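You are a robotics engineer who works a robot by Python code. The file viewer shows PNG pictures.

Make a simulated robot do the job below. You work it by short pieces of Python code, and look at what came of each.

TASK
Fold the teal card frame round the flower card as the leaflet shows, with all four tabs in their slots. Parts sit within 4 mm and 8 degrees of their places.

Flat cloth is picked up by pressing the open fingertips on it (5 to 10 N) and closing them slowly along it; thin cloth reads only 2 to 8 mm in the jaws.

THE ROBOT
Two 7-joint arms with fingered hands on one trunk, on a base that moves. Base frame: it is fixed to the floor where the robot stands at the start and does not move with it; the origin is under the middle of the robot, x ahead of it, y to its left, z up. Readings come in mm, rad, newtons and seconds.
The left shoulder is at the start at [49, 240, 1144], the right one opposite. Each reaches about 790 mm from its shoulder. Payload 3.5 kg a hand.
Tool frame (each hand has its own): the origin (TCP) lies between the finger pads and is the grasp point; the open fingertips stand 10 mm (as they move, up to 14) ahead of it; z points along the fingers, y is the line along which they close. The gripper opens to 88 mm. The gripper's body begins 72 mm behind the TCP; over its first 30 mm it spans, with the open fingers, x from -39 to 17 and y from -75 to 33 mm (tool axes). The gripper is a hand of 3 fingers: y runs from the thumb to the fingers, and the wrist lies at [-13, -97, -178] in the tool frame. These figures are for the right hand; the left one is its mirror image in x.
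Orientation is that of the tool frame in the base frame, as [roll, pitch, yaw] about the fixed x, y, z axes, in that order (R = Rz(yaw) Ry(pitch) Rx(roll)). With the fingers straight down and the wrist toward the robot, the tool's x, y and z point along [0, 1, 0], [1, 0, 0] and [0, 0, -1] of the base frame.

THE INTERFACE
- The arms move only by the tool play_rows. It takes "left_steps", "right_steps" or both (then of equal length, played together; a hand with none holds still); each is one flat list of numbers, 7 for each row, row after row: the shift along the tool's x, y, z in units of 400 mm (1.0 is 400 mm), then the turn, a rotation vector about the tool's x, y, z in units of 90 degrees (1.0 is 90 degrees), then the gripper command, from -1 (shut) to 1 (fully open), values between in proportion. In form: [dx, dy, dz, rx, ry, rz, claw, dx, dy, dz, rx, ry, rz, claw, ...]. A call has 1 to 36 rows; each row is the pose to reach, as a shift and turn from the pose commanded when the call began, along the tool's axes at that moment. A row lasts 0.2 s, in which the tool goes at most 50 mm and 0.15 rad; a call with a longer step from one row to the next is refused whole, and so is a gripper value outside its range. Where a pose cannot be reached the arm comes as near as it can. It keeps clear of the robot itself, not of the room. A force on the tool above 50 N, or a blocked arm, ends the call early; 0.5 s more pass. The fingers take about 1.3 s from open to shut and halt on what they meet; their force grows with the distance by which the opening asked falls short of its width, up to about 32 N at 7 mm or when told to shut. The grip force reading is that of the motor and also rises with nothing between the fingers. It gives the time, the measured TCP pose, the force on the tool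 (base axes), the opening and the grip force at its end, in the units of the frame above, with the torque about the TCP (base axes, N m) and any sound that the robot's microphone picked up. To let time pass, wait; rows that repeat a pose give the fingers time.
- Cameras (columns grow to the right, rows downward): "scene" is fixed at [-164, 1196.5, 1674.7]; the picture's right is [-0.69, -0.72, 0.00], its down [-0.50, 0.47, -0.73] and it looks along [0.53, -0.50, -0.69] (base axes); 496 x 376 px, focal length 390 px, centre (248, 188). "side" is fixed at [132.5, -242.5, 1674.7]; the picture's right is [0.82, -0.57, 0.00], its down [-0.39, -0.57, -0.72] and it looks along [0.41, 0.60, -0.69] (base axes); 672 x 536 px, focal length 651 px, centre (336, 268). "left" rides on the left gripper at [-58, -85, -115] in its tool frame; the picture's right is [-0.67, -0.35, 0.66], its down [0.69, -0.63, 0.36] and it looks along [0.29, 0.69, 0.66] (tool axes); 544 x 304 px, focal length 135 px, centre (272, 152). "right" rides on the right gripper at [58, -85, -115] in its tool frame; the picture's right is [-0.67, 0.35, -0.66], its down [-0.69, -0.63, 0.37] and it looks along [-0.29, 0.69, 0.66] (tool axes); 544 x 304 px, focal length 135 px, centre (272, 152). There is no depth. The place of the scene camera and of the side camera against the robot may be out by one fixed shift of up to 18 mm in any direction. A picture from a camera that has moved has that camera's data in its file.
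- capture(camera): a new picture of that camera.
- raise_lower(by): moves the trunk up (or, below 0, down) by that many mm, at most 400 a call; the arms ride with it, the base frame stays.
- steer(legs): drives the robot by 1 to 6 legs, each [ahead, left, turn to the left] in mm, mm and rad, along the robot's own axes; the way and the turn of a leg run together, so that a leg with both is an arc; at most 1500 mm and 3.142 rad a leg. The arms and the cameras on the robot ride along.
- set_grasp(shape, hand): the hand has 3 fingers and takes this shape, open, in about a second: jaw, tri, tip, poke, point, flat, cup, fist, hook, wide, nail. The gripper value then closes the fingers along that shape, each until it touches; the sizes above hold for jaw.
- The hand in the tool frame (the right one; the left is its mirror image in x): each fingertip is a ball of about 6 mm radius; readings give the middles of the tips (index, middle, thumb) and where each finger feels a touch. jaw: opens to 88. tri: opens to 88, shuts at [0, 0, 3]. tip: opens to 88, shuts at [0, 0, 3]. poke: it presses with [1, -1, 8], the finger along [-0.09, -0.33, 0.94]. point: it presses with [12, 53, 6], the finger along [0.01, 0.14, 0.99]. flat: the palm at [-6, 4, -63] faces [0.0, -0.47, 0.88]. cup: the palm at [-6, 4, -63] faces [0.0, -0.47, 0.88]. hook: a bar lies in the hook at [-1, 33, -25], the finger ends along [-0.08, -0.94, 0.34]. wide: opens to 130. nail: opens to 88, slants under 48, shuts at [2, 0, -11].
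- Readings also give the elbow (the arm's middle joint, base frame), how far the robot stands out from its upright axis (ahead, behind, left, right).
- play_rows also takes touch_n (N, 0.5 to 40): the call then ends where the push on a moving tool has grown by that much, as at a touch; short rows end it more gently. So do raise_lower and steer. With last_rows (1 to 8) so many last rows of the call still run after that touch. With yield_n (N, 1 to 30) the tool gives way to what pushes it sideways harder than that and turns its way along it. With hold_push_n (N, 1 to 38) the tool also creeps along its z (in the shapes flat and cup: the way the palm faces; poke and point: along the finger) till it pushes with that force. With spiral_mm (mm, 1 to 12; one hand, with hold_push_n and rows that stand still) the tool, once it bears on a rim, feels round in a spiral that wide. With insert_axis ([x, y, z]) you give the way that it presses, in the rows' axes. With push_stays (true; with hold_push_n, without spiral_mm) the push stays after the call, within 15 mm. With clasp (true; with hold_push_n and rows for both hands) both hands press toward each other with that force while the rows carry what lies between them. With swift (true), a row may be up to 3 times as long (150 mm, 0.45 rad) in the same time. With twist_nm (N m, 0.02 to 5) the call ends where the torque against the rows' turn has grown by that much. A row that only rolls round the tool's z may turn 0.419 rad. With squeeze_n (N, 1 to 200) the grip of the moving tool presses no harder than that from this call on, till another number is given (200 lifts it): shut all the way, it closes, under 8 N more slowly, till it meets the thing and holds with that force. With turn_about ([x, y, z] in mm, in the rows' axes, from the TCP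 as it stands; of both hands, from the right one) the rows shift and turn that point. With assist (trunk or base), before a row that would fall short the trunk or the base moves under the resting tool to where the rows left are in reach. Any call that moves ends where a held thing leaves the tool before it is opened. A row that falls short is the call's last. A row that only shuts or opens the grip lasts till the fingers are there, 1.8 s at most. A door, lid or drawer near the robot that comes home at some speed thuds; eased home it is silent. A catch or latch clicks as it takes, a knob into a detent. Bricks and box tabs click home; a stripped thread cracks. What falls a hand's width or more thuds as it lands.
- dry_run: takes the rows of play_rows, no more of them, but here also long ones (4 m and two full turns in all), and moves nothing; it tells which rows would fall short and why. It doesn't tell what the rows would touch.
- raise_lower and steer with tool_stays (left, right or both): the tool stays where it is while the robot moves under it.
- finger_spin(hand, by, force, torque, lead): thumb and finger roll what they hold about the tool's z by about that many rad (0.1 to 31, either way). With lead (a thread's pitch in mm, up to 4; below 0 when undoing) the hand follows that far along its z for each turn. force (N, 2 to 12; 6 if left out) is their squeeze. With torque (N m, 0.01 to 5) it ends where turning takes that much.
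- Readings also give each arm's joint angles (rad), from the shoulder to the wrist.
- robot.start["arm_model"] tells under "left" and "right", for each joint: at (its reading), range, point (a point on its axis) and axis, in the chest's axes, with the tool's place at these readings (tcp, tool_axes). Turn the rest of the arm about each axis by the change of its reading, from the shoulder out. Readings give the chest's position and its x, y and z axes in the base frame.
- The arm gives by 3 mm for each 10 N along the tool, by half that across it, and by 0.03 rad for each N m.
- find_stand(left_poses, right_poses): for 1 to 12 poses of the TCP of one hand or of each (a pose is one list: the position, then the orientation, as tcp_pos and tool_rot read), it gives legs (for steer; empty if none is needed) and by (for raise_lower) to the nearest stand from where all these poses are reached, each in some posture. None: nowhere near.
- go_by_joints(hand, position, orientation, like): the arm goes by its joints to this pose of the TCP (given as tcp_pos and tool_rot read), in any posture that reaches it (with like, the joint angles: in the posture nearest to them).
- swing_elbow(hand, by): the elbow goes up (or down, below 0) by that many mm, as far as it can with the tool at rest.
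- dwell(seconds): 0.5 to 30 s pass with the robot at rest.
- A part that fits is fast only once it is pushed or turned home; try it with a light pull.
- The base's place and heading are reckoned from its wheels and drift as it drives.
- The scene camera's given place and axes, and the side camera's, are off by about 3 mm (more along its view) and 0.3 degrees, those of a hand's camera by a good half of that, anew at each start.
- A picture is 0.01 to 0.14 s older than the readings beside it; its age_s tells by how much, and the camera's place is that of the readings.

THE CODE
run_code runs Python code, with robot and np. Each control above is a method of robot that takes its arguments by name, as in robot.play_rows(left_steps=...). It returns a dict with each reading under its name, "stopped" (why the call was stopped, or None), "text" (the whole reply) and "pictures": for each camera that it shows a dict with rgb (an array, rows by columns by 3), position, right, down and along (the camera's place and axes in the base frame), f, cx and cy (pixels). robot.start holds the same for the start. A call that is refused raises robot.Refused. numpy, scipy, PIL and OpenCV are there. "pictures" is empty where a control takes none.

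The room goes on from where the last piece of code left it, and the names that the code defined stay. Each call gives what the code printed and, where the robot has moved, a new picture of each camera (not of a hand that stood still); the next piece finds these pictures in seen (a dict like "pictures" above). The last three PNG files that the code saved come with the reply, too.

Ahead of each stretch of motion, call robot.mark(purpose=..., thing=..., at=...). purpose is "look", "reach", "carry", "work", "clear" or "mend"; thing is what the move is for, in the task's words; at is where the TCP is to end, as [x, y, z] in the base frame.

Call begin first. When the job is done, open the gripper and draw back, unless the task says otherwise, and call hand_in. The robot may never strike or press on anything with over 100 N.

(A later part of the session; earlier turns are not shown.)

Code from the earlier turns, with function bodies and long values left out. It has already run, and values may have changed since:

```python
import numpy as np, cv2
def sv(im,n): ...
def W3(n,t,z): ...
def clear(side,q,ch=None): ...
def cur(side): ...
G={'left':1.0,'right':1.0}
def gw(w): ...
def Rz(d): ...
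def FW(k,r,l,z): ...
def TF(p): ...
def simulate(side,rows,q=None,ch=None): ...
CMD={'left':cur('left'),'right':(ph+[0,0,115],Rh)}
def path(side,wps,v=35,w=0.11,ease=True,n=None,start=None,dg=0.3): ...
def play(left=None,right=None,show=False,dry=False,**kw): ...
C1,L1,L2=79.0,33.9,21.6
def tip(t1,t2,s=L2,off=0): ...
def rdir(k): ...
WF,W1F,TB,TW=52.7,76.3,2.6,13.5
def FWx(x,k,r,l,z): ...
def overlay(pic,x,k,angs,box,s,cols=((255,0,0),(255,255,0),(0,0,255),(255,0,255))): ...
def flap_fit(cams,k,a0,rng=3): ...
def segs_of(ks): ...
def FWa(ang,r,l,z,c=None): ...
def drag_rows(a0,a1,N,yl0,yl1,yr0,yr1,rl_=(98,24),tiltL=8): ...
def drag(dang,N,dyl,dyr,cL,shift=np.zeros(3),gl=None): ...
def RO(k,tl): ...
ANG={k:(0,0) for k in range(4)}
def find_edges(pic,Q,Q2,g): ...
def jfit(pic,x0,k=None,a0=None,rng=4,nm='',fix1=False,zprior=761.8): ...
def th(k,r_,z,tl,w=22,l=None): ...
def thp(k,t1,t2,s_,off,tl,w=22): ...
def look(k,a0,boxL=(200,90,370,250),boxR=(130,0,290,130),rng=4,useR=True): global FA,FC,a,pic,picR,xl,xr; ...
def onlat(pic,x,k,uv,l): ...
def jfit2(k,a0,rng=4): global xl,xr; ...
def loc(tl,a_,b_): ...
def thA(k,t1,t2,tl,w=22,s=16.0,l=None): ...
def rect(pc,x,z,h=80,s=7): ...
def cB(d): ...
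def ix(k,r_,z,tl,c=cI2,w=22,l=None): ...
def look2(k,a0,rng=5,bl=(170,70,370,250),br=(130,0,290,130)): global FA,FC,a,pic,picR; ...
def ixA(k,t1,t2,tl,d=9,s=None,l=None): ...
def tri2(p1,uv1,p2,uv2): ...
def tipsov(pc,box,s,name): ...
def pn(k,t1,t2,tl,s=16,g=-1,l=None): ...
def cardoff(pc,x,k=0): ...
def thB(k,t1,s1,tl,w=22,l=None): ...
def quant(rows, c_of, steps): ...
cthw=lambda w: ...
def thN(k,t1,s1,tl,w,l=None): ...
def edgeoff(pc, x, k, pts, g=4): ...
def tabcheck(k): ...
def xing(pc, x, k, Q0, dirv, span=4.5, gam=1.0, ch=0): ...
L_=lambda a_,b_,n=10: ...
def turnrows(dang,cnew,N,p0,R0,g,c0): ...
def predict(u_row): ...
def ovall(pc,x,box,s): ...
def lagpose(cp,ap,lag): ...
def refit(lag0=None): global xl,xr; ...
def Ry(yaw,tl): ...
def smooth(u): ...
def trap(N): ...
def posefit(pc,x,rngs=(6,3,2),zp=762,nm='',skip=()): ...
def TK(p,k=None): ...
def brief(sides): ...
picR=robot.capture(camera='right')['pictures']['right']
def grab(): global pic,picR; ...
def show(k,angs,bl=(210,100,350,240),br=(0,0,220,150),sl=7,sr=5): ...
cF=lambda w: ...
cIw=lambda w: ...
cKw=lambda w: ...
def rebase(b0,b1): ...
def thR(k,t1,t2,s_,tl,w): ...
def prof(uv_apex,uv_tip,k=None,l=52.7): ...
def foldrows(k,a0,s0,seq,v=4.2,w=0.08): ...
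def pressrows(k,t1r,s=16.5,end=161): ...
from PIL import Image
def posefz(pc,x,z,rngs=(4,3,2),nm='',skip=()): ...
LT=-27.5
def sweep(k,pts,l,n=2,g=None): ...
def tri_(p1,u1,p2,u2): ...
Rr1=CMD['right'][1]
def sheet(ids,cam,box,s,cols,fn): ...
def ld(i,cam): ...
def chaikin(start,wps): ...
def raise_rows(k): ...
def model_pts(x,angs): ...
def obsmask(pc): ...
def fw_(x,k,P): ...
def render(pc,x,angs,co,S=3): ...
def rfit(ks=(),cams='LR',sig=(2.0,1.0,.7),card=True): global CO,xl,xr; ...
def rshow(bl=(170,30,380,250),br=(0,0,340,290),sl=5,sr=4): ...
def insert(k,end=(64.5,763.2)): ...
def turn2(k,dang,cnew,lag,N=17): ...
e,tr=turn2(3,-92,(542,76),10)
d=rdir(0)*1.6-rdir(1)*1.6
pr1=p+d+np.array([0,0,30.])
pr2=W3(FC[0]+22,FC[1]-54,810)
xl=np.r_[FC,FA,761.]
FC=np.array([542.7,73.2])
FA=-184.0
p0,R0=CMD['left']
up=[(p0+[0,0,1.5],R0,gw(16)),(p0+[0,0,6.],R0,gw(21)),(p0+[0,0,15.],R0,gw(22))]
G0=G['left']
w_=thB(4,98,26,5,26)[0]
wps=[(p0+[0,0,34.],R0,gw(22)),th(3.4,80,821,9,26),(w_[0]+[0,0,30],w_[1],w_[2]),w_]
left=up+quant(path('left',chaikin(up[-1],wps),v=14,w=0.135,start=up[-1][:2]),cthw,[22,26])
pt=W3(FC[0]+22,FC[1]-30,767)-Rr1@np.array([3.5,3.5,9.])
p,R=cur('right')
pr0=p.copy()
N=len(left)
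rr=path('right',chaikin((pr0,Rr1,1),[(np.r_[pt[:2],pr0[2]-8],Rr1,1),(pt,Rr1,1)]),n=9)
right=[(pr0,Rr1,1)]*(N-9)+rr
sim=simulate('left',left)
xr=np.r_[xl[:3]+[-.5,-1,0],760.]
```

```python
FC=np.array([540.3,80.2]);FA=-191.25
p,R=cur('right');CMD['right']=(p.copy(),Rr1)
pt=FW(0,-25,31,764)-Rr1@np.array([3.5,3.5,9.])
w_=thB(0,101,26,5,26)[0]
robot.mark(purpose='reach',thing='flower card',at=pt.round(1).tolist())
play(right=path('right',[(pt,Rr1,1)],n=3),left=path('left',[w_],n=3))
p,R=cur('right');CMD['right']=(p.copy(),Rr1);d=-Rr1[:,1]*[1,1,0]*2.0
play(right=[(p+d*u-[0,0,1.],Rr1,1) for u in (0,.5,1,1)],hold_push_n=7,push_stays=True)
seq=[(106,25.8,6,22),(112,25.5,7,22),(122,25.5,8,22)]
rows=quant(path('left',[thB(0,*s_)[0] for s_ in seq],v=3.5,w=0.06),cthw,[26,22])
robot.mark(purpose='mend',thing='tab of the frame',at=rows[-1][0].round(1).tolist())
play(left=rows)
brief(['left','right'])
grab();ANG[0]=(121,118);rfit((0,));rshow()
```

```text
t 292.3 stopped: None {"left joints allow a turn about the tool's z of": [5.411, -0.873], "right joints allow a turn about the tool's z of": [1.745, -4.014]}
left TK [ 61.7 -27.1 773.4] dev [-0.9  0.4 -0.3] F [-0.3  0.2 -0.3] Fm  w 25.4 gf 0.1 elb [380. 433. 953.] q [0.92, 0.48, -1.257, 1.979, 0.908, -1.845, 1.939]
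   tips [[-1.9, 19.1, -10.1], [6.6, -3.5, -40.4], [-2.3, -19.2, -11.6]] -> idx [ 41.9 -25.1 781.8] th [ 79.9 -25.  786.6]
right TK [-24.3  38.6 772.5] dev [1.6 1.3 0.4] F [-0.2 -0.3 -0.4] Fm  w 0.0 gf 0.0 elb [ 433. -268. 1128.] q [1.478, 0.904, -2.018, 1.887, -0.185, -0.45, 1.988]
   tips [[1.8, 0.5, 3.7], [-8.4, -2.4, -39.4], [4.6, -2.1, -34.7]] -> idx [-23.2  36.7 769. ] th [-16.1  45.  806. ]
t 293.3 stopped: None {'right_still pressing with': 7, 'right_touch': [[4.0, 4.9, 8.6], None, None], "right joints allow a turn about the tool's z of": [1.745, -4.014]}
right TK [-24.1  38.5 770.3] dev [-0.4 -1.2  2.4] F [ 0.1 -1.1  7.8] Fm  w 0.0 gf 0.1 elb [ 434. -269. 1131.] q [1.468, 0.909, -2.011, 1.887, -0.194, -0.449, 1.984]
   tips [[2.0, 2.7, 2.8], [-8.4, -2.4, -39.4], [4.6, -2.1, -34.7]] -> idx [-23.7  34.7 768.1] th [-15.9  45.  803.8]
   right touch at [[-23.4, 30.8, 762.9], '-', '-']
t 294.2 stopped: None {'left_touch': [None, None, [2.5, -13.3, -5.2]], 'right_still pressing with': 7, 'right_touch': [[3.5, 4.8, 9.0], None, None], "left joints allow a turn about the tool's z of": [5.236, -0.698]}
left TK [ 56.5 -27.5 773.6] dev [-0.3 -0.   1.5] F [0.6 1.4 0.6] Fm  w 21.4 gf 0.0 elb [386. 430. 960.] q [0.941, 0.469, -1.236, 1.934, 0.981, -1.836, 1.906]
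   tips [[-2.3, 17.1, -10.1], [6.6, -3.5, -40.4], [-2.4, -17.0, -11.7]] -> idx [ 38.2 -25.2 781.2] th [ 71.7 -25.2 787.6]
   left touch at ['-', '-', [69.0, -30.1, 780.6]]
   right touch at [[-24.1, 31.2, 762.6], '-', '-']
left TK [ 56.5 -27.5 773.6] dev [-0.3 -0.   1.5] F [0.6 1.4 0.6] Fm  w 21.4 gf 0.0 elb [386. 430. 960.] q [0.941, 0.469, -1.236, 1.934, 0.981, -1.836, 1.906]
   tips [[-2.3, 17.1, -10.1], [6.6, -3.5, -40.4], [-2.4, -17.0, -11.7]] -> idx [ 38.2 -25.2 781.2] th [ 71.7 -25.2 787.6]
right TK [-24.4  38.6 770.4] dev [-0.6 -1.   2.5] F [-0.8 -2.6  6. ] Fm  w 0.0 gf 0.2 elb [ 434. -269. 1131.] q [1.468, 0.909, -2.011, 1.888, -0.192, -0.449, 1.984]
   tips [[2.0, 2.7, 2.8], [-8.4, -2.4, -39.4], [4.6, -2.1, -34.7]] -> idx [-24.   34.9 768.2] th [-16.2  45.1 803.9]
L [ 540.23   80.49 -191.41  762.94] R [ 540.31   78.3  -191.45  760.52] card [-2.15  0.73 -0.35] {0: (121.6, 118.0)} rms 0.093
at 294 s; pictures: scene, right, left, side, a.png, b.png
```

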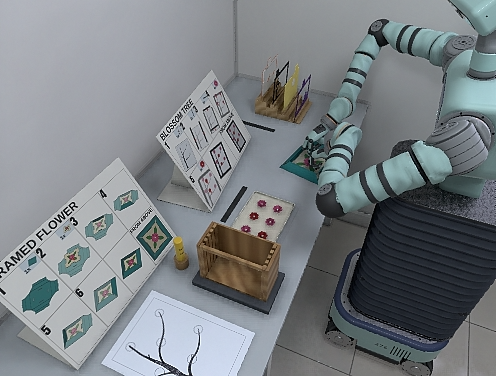

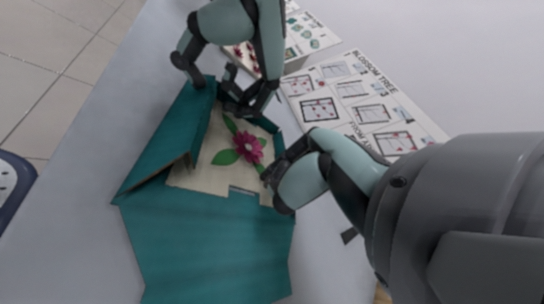

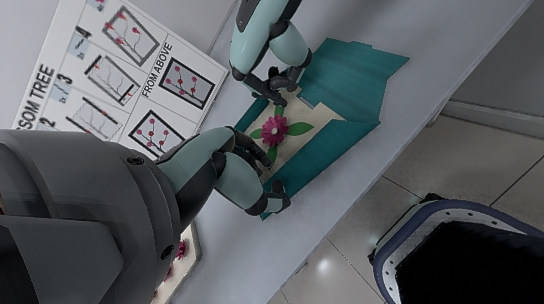

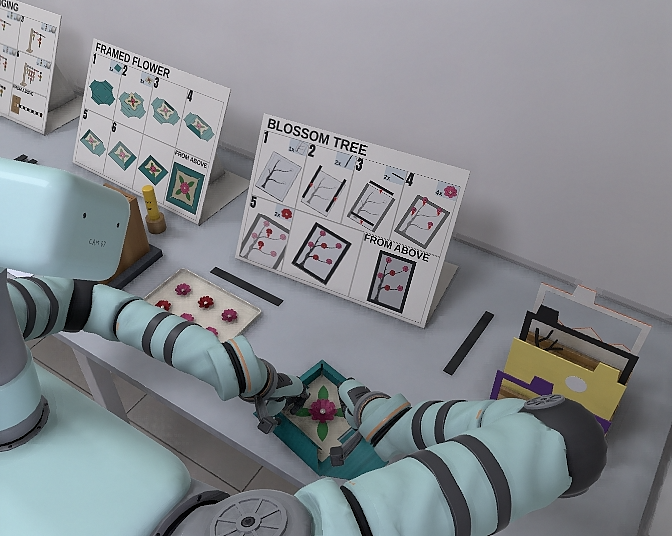

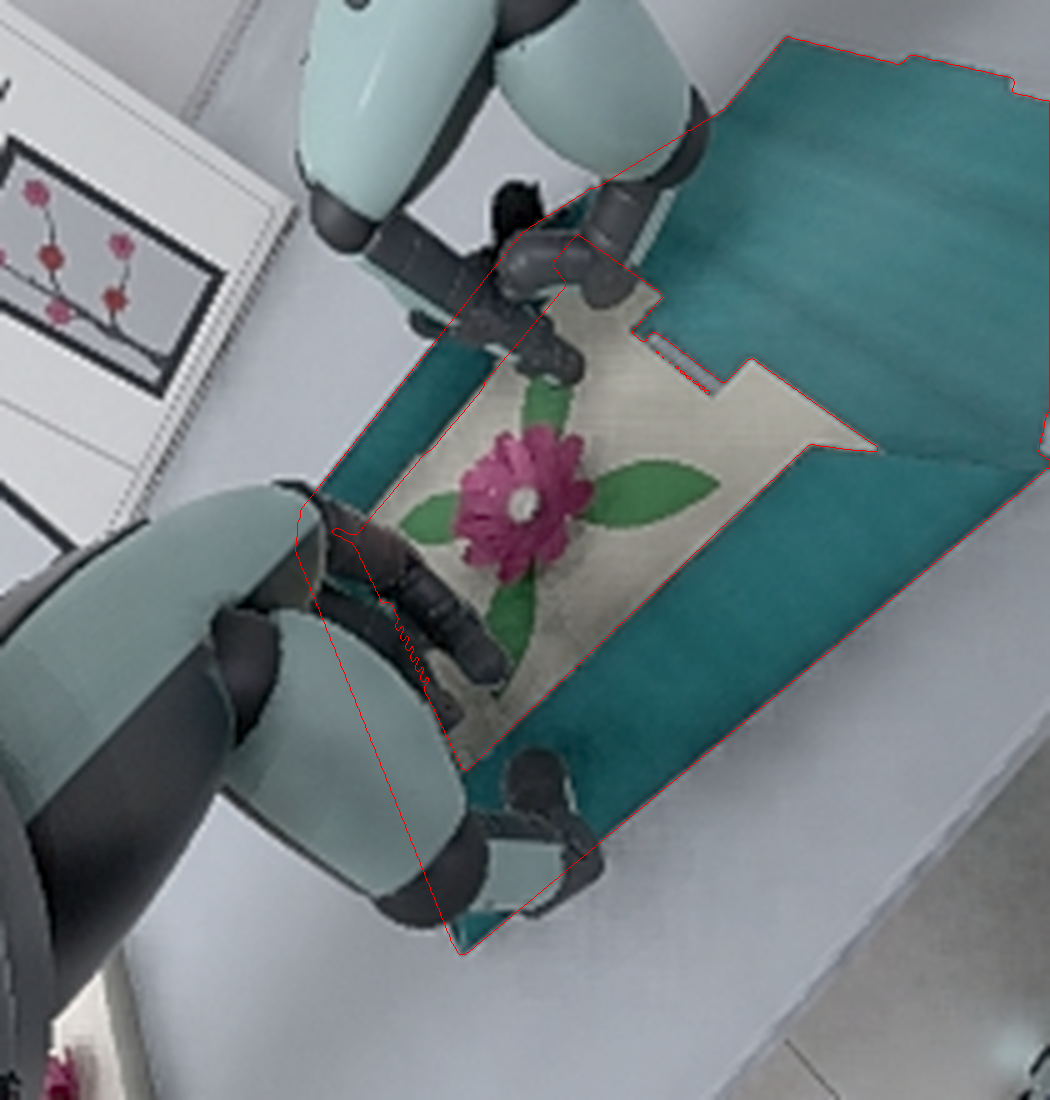

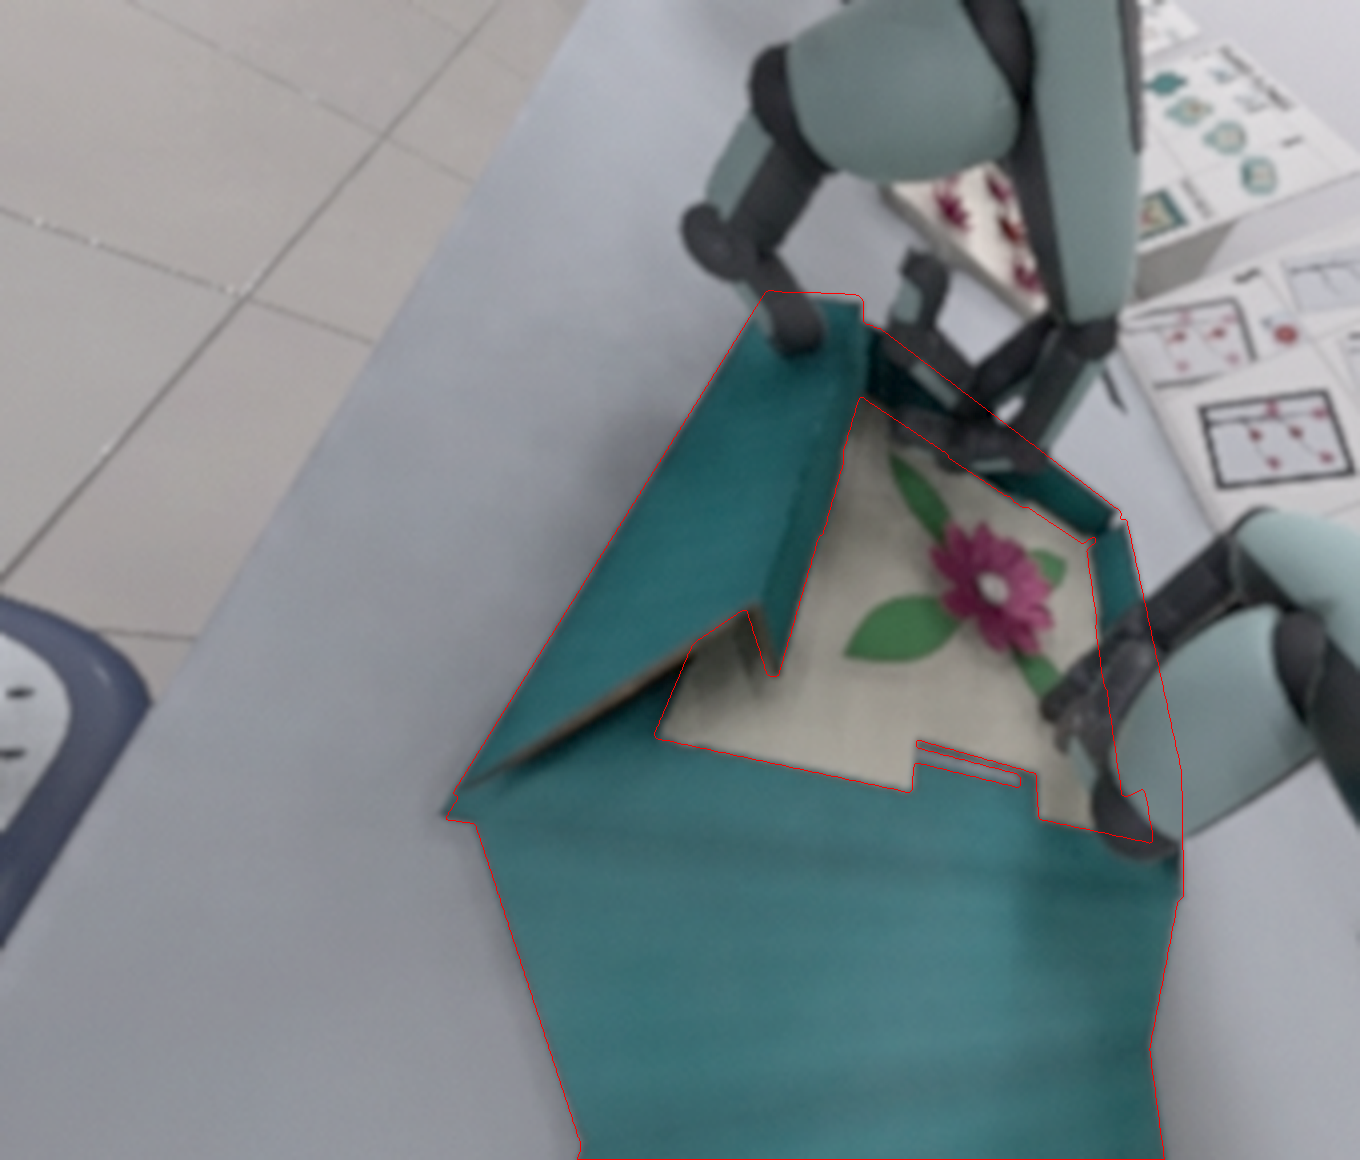

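```python
FC=np.array([539.6,80.3]);FA=-191.4
rows=insert(0)
robot.mark(purpose='mend',thing='tab of the frame',at=rows[-1][0].round(1).tolist())
play(left=rows,squeeze_n=6)
brief(['left','right'])
grab();ANG[0]=(136,137);rfit(());rshow()
```

```text
t 297.9 stopped: None {'left_touch': [[1.7, 7.5, -6.8], None, [0.9, -5.9, -6.6]], 'right_still pressing with': 7, 'right_touch': [[6.2, -4.7, 7.1], None, None], "left joints allow a turn about the tool's z of": [3.84, -0.698]}
left TK [ 64.2 -26.3 765.7] dev [-0.3  1.2  2.5] F [-0.8 -1.2  6.2] Fm  w 12.4 gf 5.2 elb [390. 427. 967.] q [0.96, 0.461, -1.232, 1.888, 1.094, -1.836, 1.887]
   tips [[-3.1, 11.4, -11.3], [7.0, -2.3, -46.1], [-2.0, -11.4, -12.3]] -> idx [ 50.4 -23.1 774. ] th [ 72.4 -24.3 780.4]
   left touch at [[55.3, -27.9, 770.5], '-', [68.4, -27.2, 773.5]]
   right touch at [[-18.1, 38.9, 761.1], '-', '-']
left TK [ 64.2 -26.3 765.7] dev [-0.3  1.2  2.5] F [-0.8 -1.2  6.2] Fm  w 12.4 gf 5.2 elb [390. 427. 967.] q [0.96, 0.461, -1.232, 1.888, 1.094, -1.836, 1.887]
   tips [[-3.1, 11.4, -11.3], [7.0, -2.3, -46.1], [-2.0, -11.4, -12.3]] -> idx [ 50.4 -23.1 774. ] th [ 72.4 -24.3 780.4]
right TK [-25.   38.8 769.1] dev [-0.5 -0.8  1.2] F [-2.3 -1.7  6.4] Fm  w 0.0 gf 0.1 elb [ 434. -269. 1131.] q [1.464, 0.908, -2.009, 1.881, -0.195, -0.445, 1.983]
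   tips [[2.8, -5.9, 0.4], [-8.4, -2.4, -39.4], [4.6, -2.1, -34.7]] -> idx [-20.1  42.7 767.4] th [-16.7  45.3 802.5]
L [ 540.03   80.7  -191.31  762.1 ] R [ 539.67   79.32 -191.52  761.29] card [-0.17  3.94  0.26] {} rms 0.112
at 298 s; pictures: scene, left, side, a.png, b.png
```

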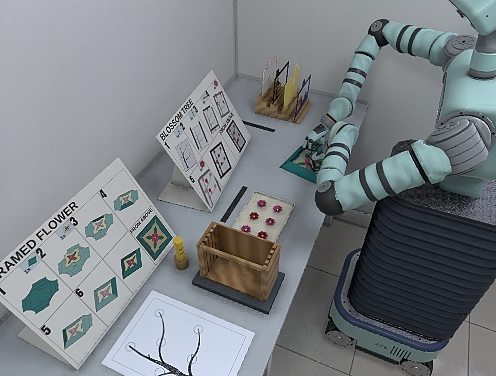

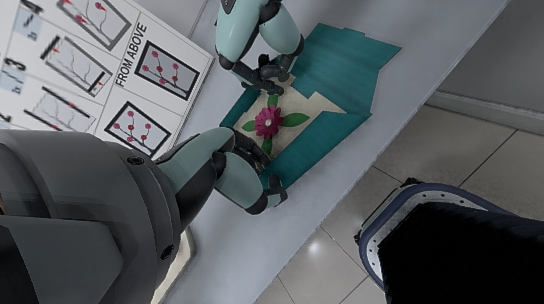

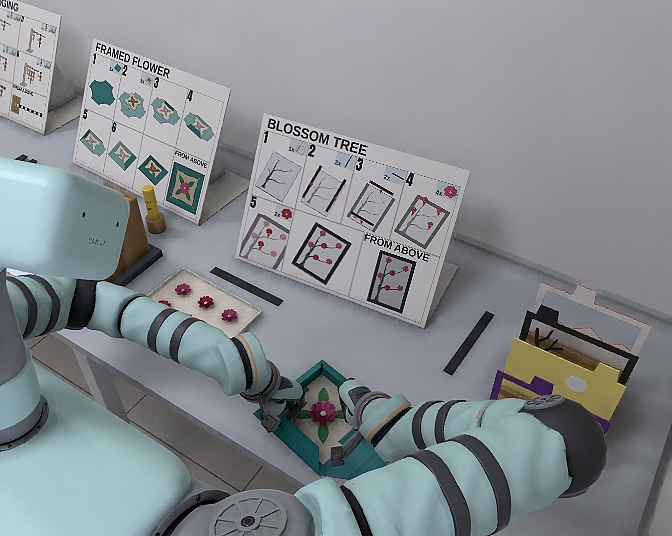

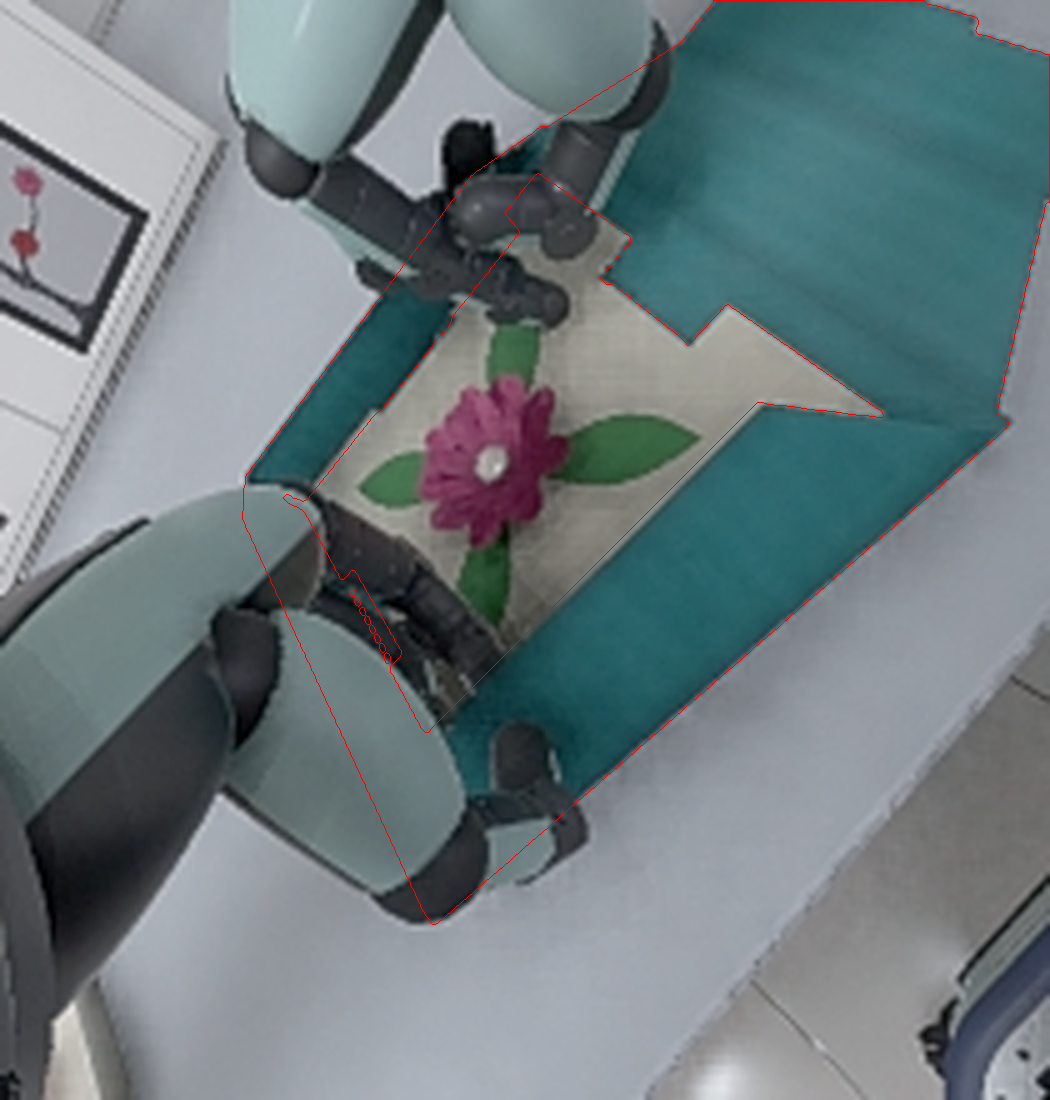

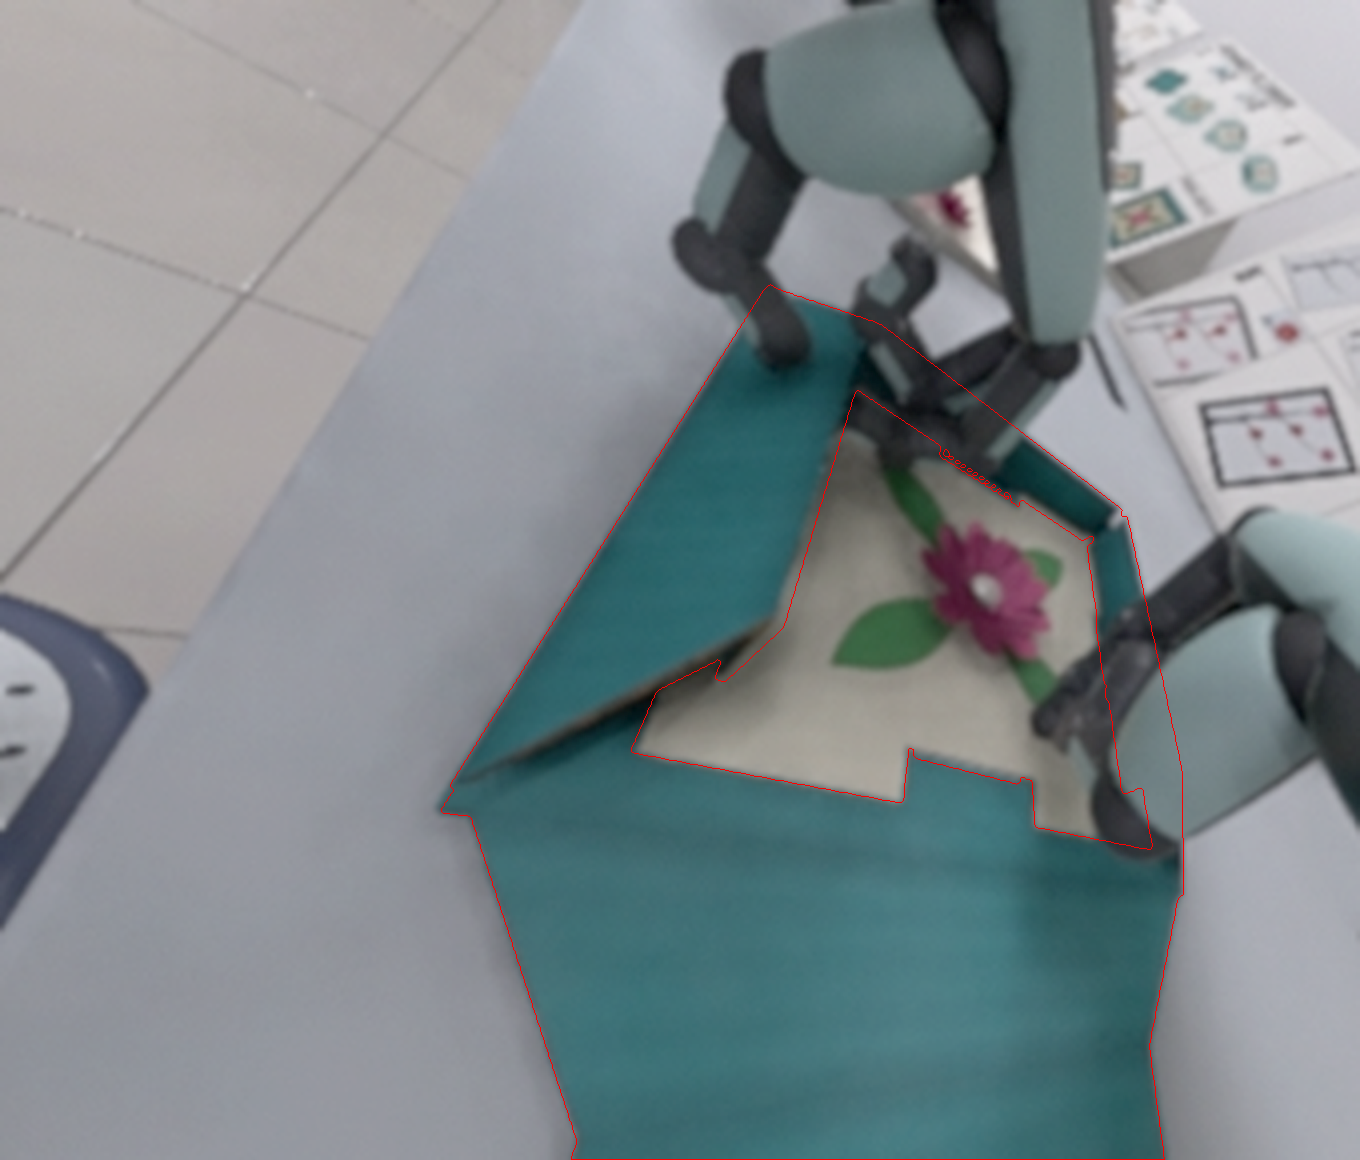

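```python
ANG[0]=(134,133);rfit((0,))
Image.fromarray(picR['rgb']).crop((100,60,240,220)).resize((1260,1440),Image.LANCZOS).point(lambda v:int(255*(v/255)**.65)).save('a.png')
Image.fromarray(ld('495','right')['rgb']).crop((100,60,240,220)).save('tmp.jpg')
ps=robot.capture(camera='side')['pictures']['side'];Image.fromarray(ps['rgb']).crop((240,340,400,490)).resize((1280,1200),Image.LANCZOS).point(lambda v:int(255*(v/255)**.7)).save('b.png')
```

```text
L [ 540.18   80.57 -191.36  762.01] R [ 539.72   79.26 -191.54  761.23] card [0.08 3.78 0.43] {0: (131.3, 171.5)} rms 0.093
at 298 s; pictures: a.png, b.png
```

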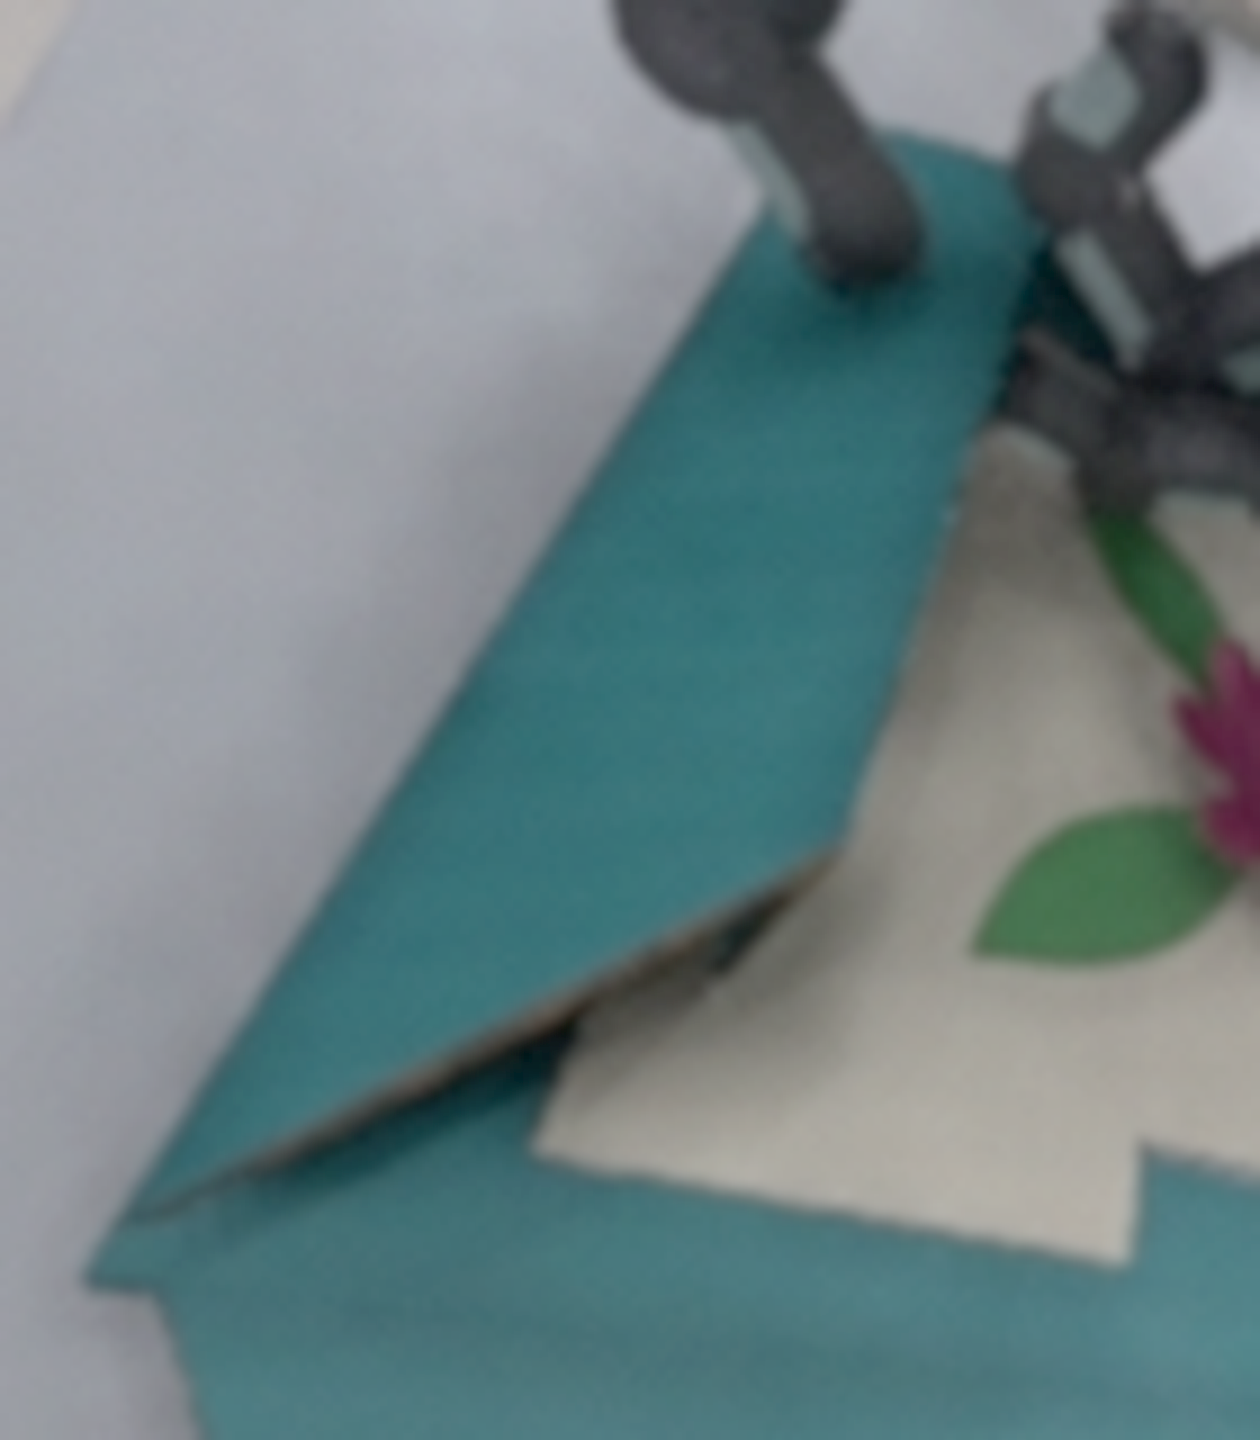

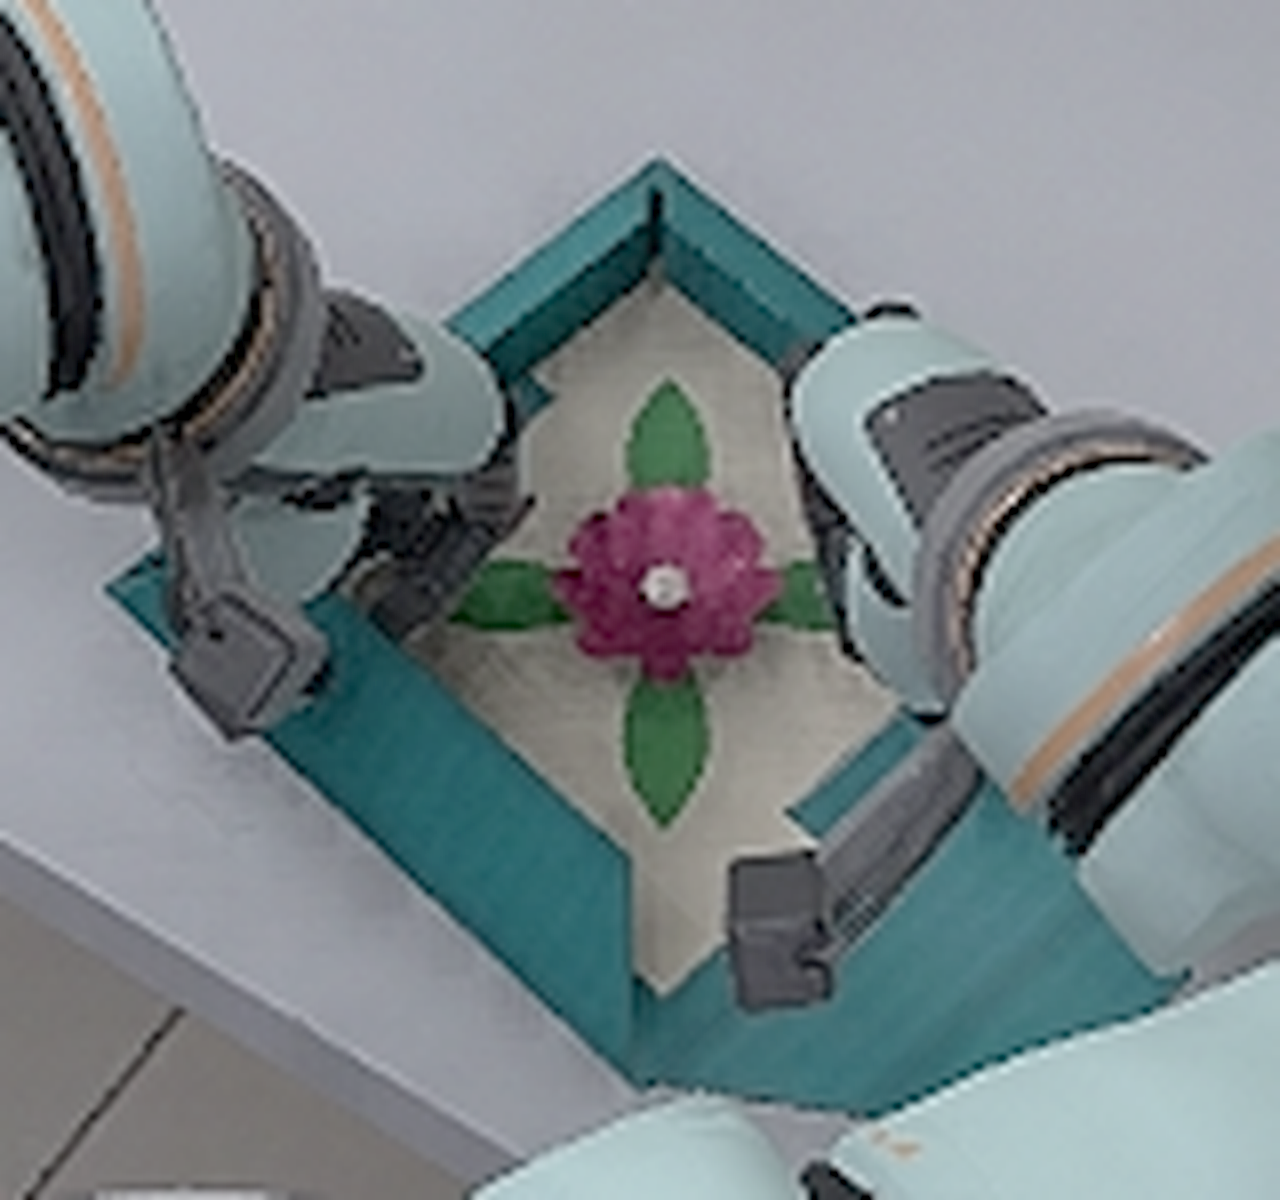

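```python
def onl(pc,x,k,uv,l):
    d=np.array(pc['along'])*pc['f']+np.array(pc['right'])*(uv[0]-pc['cx'])+np.array(pc['down'])*(uv[1]-pc['cy']);o=np.array(pc['position'])
    O,Er,El,Ez=fw_(x,k,[(0,0,0),(1,0,0),(0,1,0),(0,0,1)]);M=np.stack([Er-O,El-O,Ez-O]);o_=M@(o-O);d_=M@d;s=(l-o_[1])/d_[1];return (o_+s*d_)[[0,2]]
for nm,uv in (('apex',(838,845)),('low corner',(718,975)),('crease1',(120,1222))):
    print(nm,onl(picR,xr,0,(100+uv[0]/9-.5,60+uv[1]/9-.5),52.7 if nm!='crease1' else W1F))
print(tip(136,137,0),tip(136,137),tip(136,137,L2+TB),TW,TB,WF,W1F)
ANG[0]=(132,137)
m=ovall(picR,xr+[0,0,0,0],(130,110,220,200),14);sv(m,'a.png')
```

```text
apex [ 56.38 785.88]
low corner [ 56.7  764.53]
crease1 [ 79.41 762.54]
[ 54.61 783.75] [ 55.74 762.18] [ 55.88 759.58] 13.5 2.6 52.7 76.3
at 298 s; pictures: a.png
```

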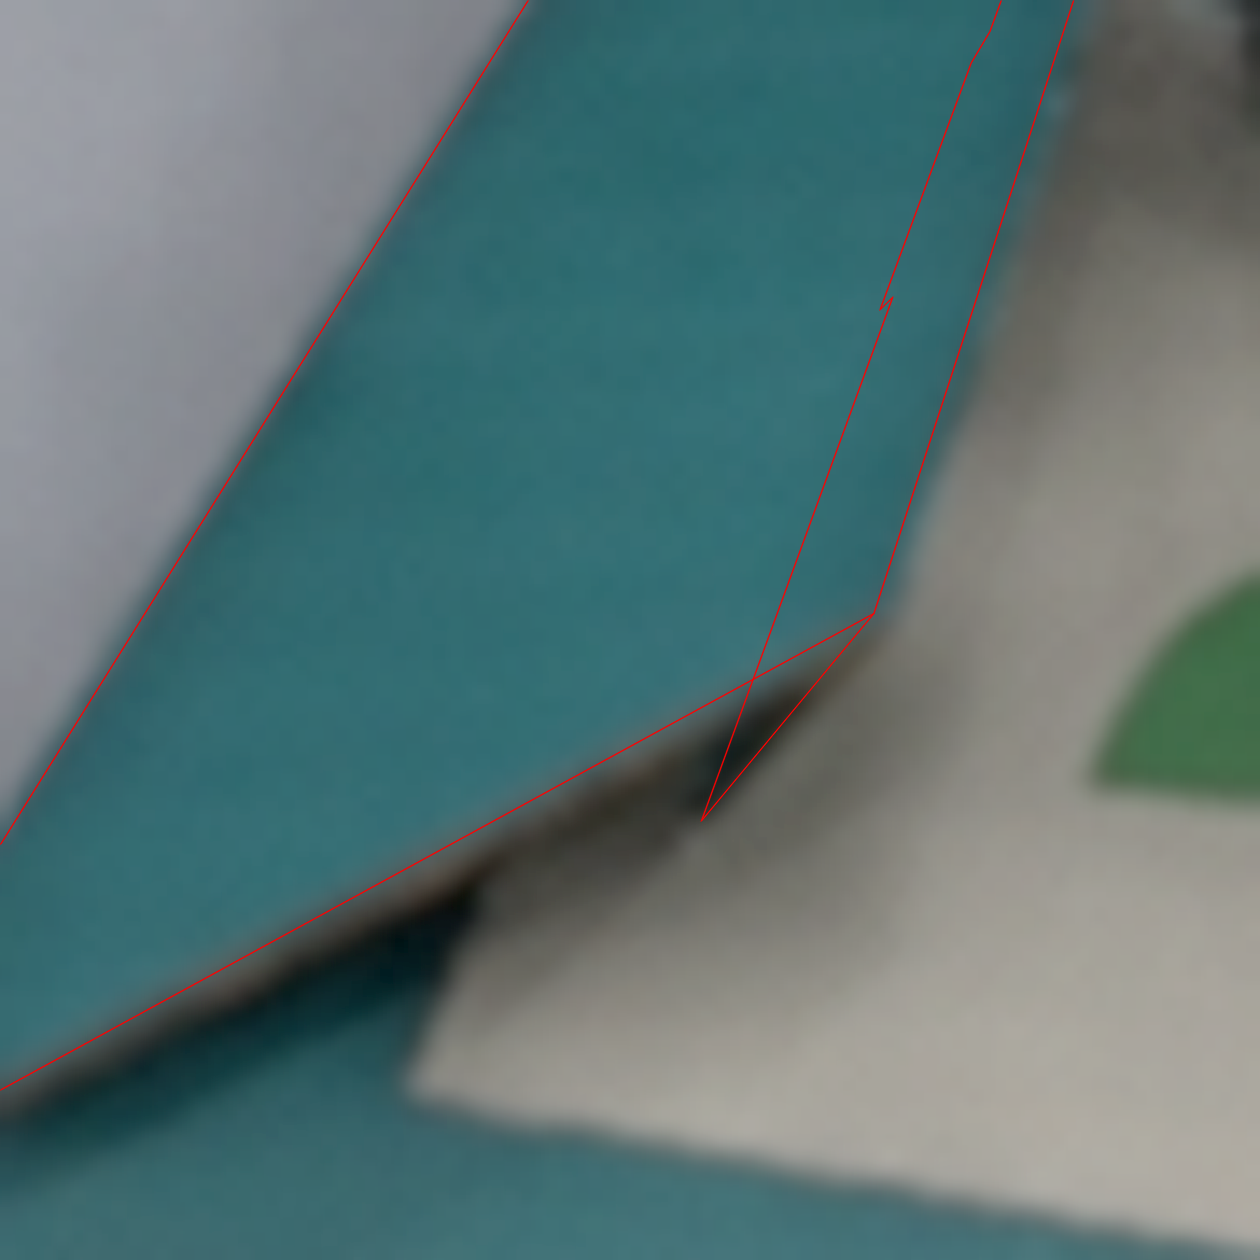

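```python
rows=sweep(0,[(62,767.5)],LT,n=3)
robot.mark(purpose='mend',thing='tab of the frame',at=rows[-1][0].round(1).tolist())
play(left=rows)
p,R=cur('right');CMD['right']=(p.copy(),Rr1);d=-rdir(1)*1.8+rdir(0)*.8
robot.mark(purpose='mend',thing='flower card',at=(p+d).round(1).tolist())
play(right=[(p+d*u,Rr1,1) for u in (0,.3,.7,1,1)],hold_push_n=4,push_stays=True)
brief(['left','right'])
grab();ANG[0]=(129,137);CO=np.array([-.5,1.5,0]);rfit(());rshow()
```

```text
t 298.9 stopped: None {'left_touch': [[0.5, 4.1, -7.5], None, [0.6, -6.8, -4.9]], 'right_still pressing with': 7, 'right_touch': [[5.8, -9.0, 4.6], None, None], "left joints allow a turn about the tool's z of": [4.014, -0.698]}
left TK [ 62.4 -27.2 768.4] dev [0.4 0.3 0.9] F [ 0.2 -0.5  1.5] Fm  w 9.2 gf 2.1 elb [392. 426. 966.] q [0.965, 0.459, -1.229, 1.883, 1.101, -1.836, 1.883]
   tips [[-3.7, 9.1, -11.2], [7.6, -2.5, -46.3], [-1.8, -10.6, -11.8]] -> idx [ 50.9 -23.5 777.1] th [ 69.9 -25.4 782.4]
   left touch at [[56.6, -27.7, 774.7], '-', [67.8, -27.8, 774.8]]
   right touch at [[-15.8, 44.0, 762.1], '-', '-']
t 299.9 stopped: stopped in row 3 (left hand): the held thing left the tool; the commanded pose is now the measured one {'left_touch': [[2.1, 6.6, -5.6], None, [0.5, -7.7, -4.0]], 'right_touch': [[5.3, -4.4, 6.8], None, None], "right joints allow a turn about the tool's z of": [1.222, -3.665], 'stopped in row 3 (left hand)': 'the held thing left the tool; the commanded pose is now the measured one'}
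right TK [-25.   39.4 769.3] dev [0. 0. 0.] F [0.8 0.3 2.9] Fm  w 0.0 gf 0.0 elb [ 434. -270. 1131.] q [1.466, 0.908, -2.012, 1.885, -0.19, -0.449, 1.981]
   tips [[2.8, -6.2, -0.7], [-8.4, -2.4, -39.4], [5.1, -1.8, -35.1]] -> idx [-19.8  43.8 768.7] th [-16.4  45.5 803.2]
   left touch at [[54.1, -29.4, 772.0], '-', [68.4, -27.8, 773.8]]
   right touch at [[-19.0, 39.7, 761.7], '-', '-']
left TK [ 61.9 -27.3 768.1] dev [-0.1  0.2  0.6] F [-0.9  0.2  0.8] Fm  w 10.1 gf 0.1 elb [392. 426. 966.] q [0.965, 0.459, -1.229, 1.883, 1.101, -1.836, 1.883]
   tips [[-2.0, 12.5, -9.9], [6.8, -3.1, -38.6], [-1.5, -13.7, -10.8]] -> idx [ 47.3 -25.3 774.7] th [ 72.6 -25.8 781.9]
right TK [-25.   39.4 769.3] dev [0. 0. 0.] F [0.8 0.3 2.9] Fm  w 0.0 gf 0.0 elb [ 434. -270. 1131.] q [1.466, 0.908, -2.012, 1.885, -0.19, -0.449, 1.981]
   tips [[2.8, -6.2, -0.7], [-8.4, -2.4, -39.4], [5.1, -1.8, -35.1]] -> idx [-19.8  43.8 768.7] th [-16.4  45.5 803.2]
L [ 540.57   79.72 -191.72  762.08] R [ 541.04   77.97 -191.72  760.53] card [-1.58  1.77  0.11] {} rms 0.097
at 300 s; pictures: scene, side, a.png, b.png
```

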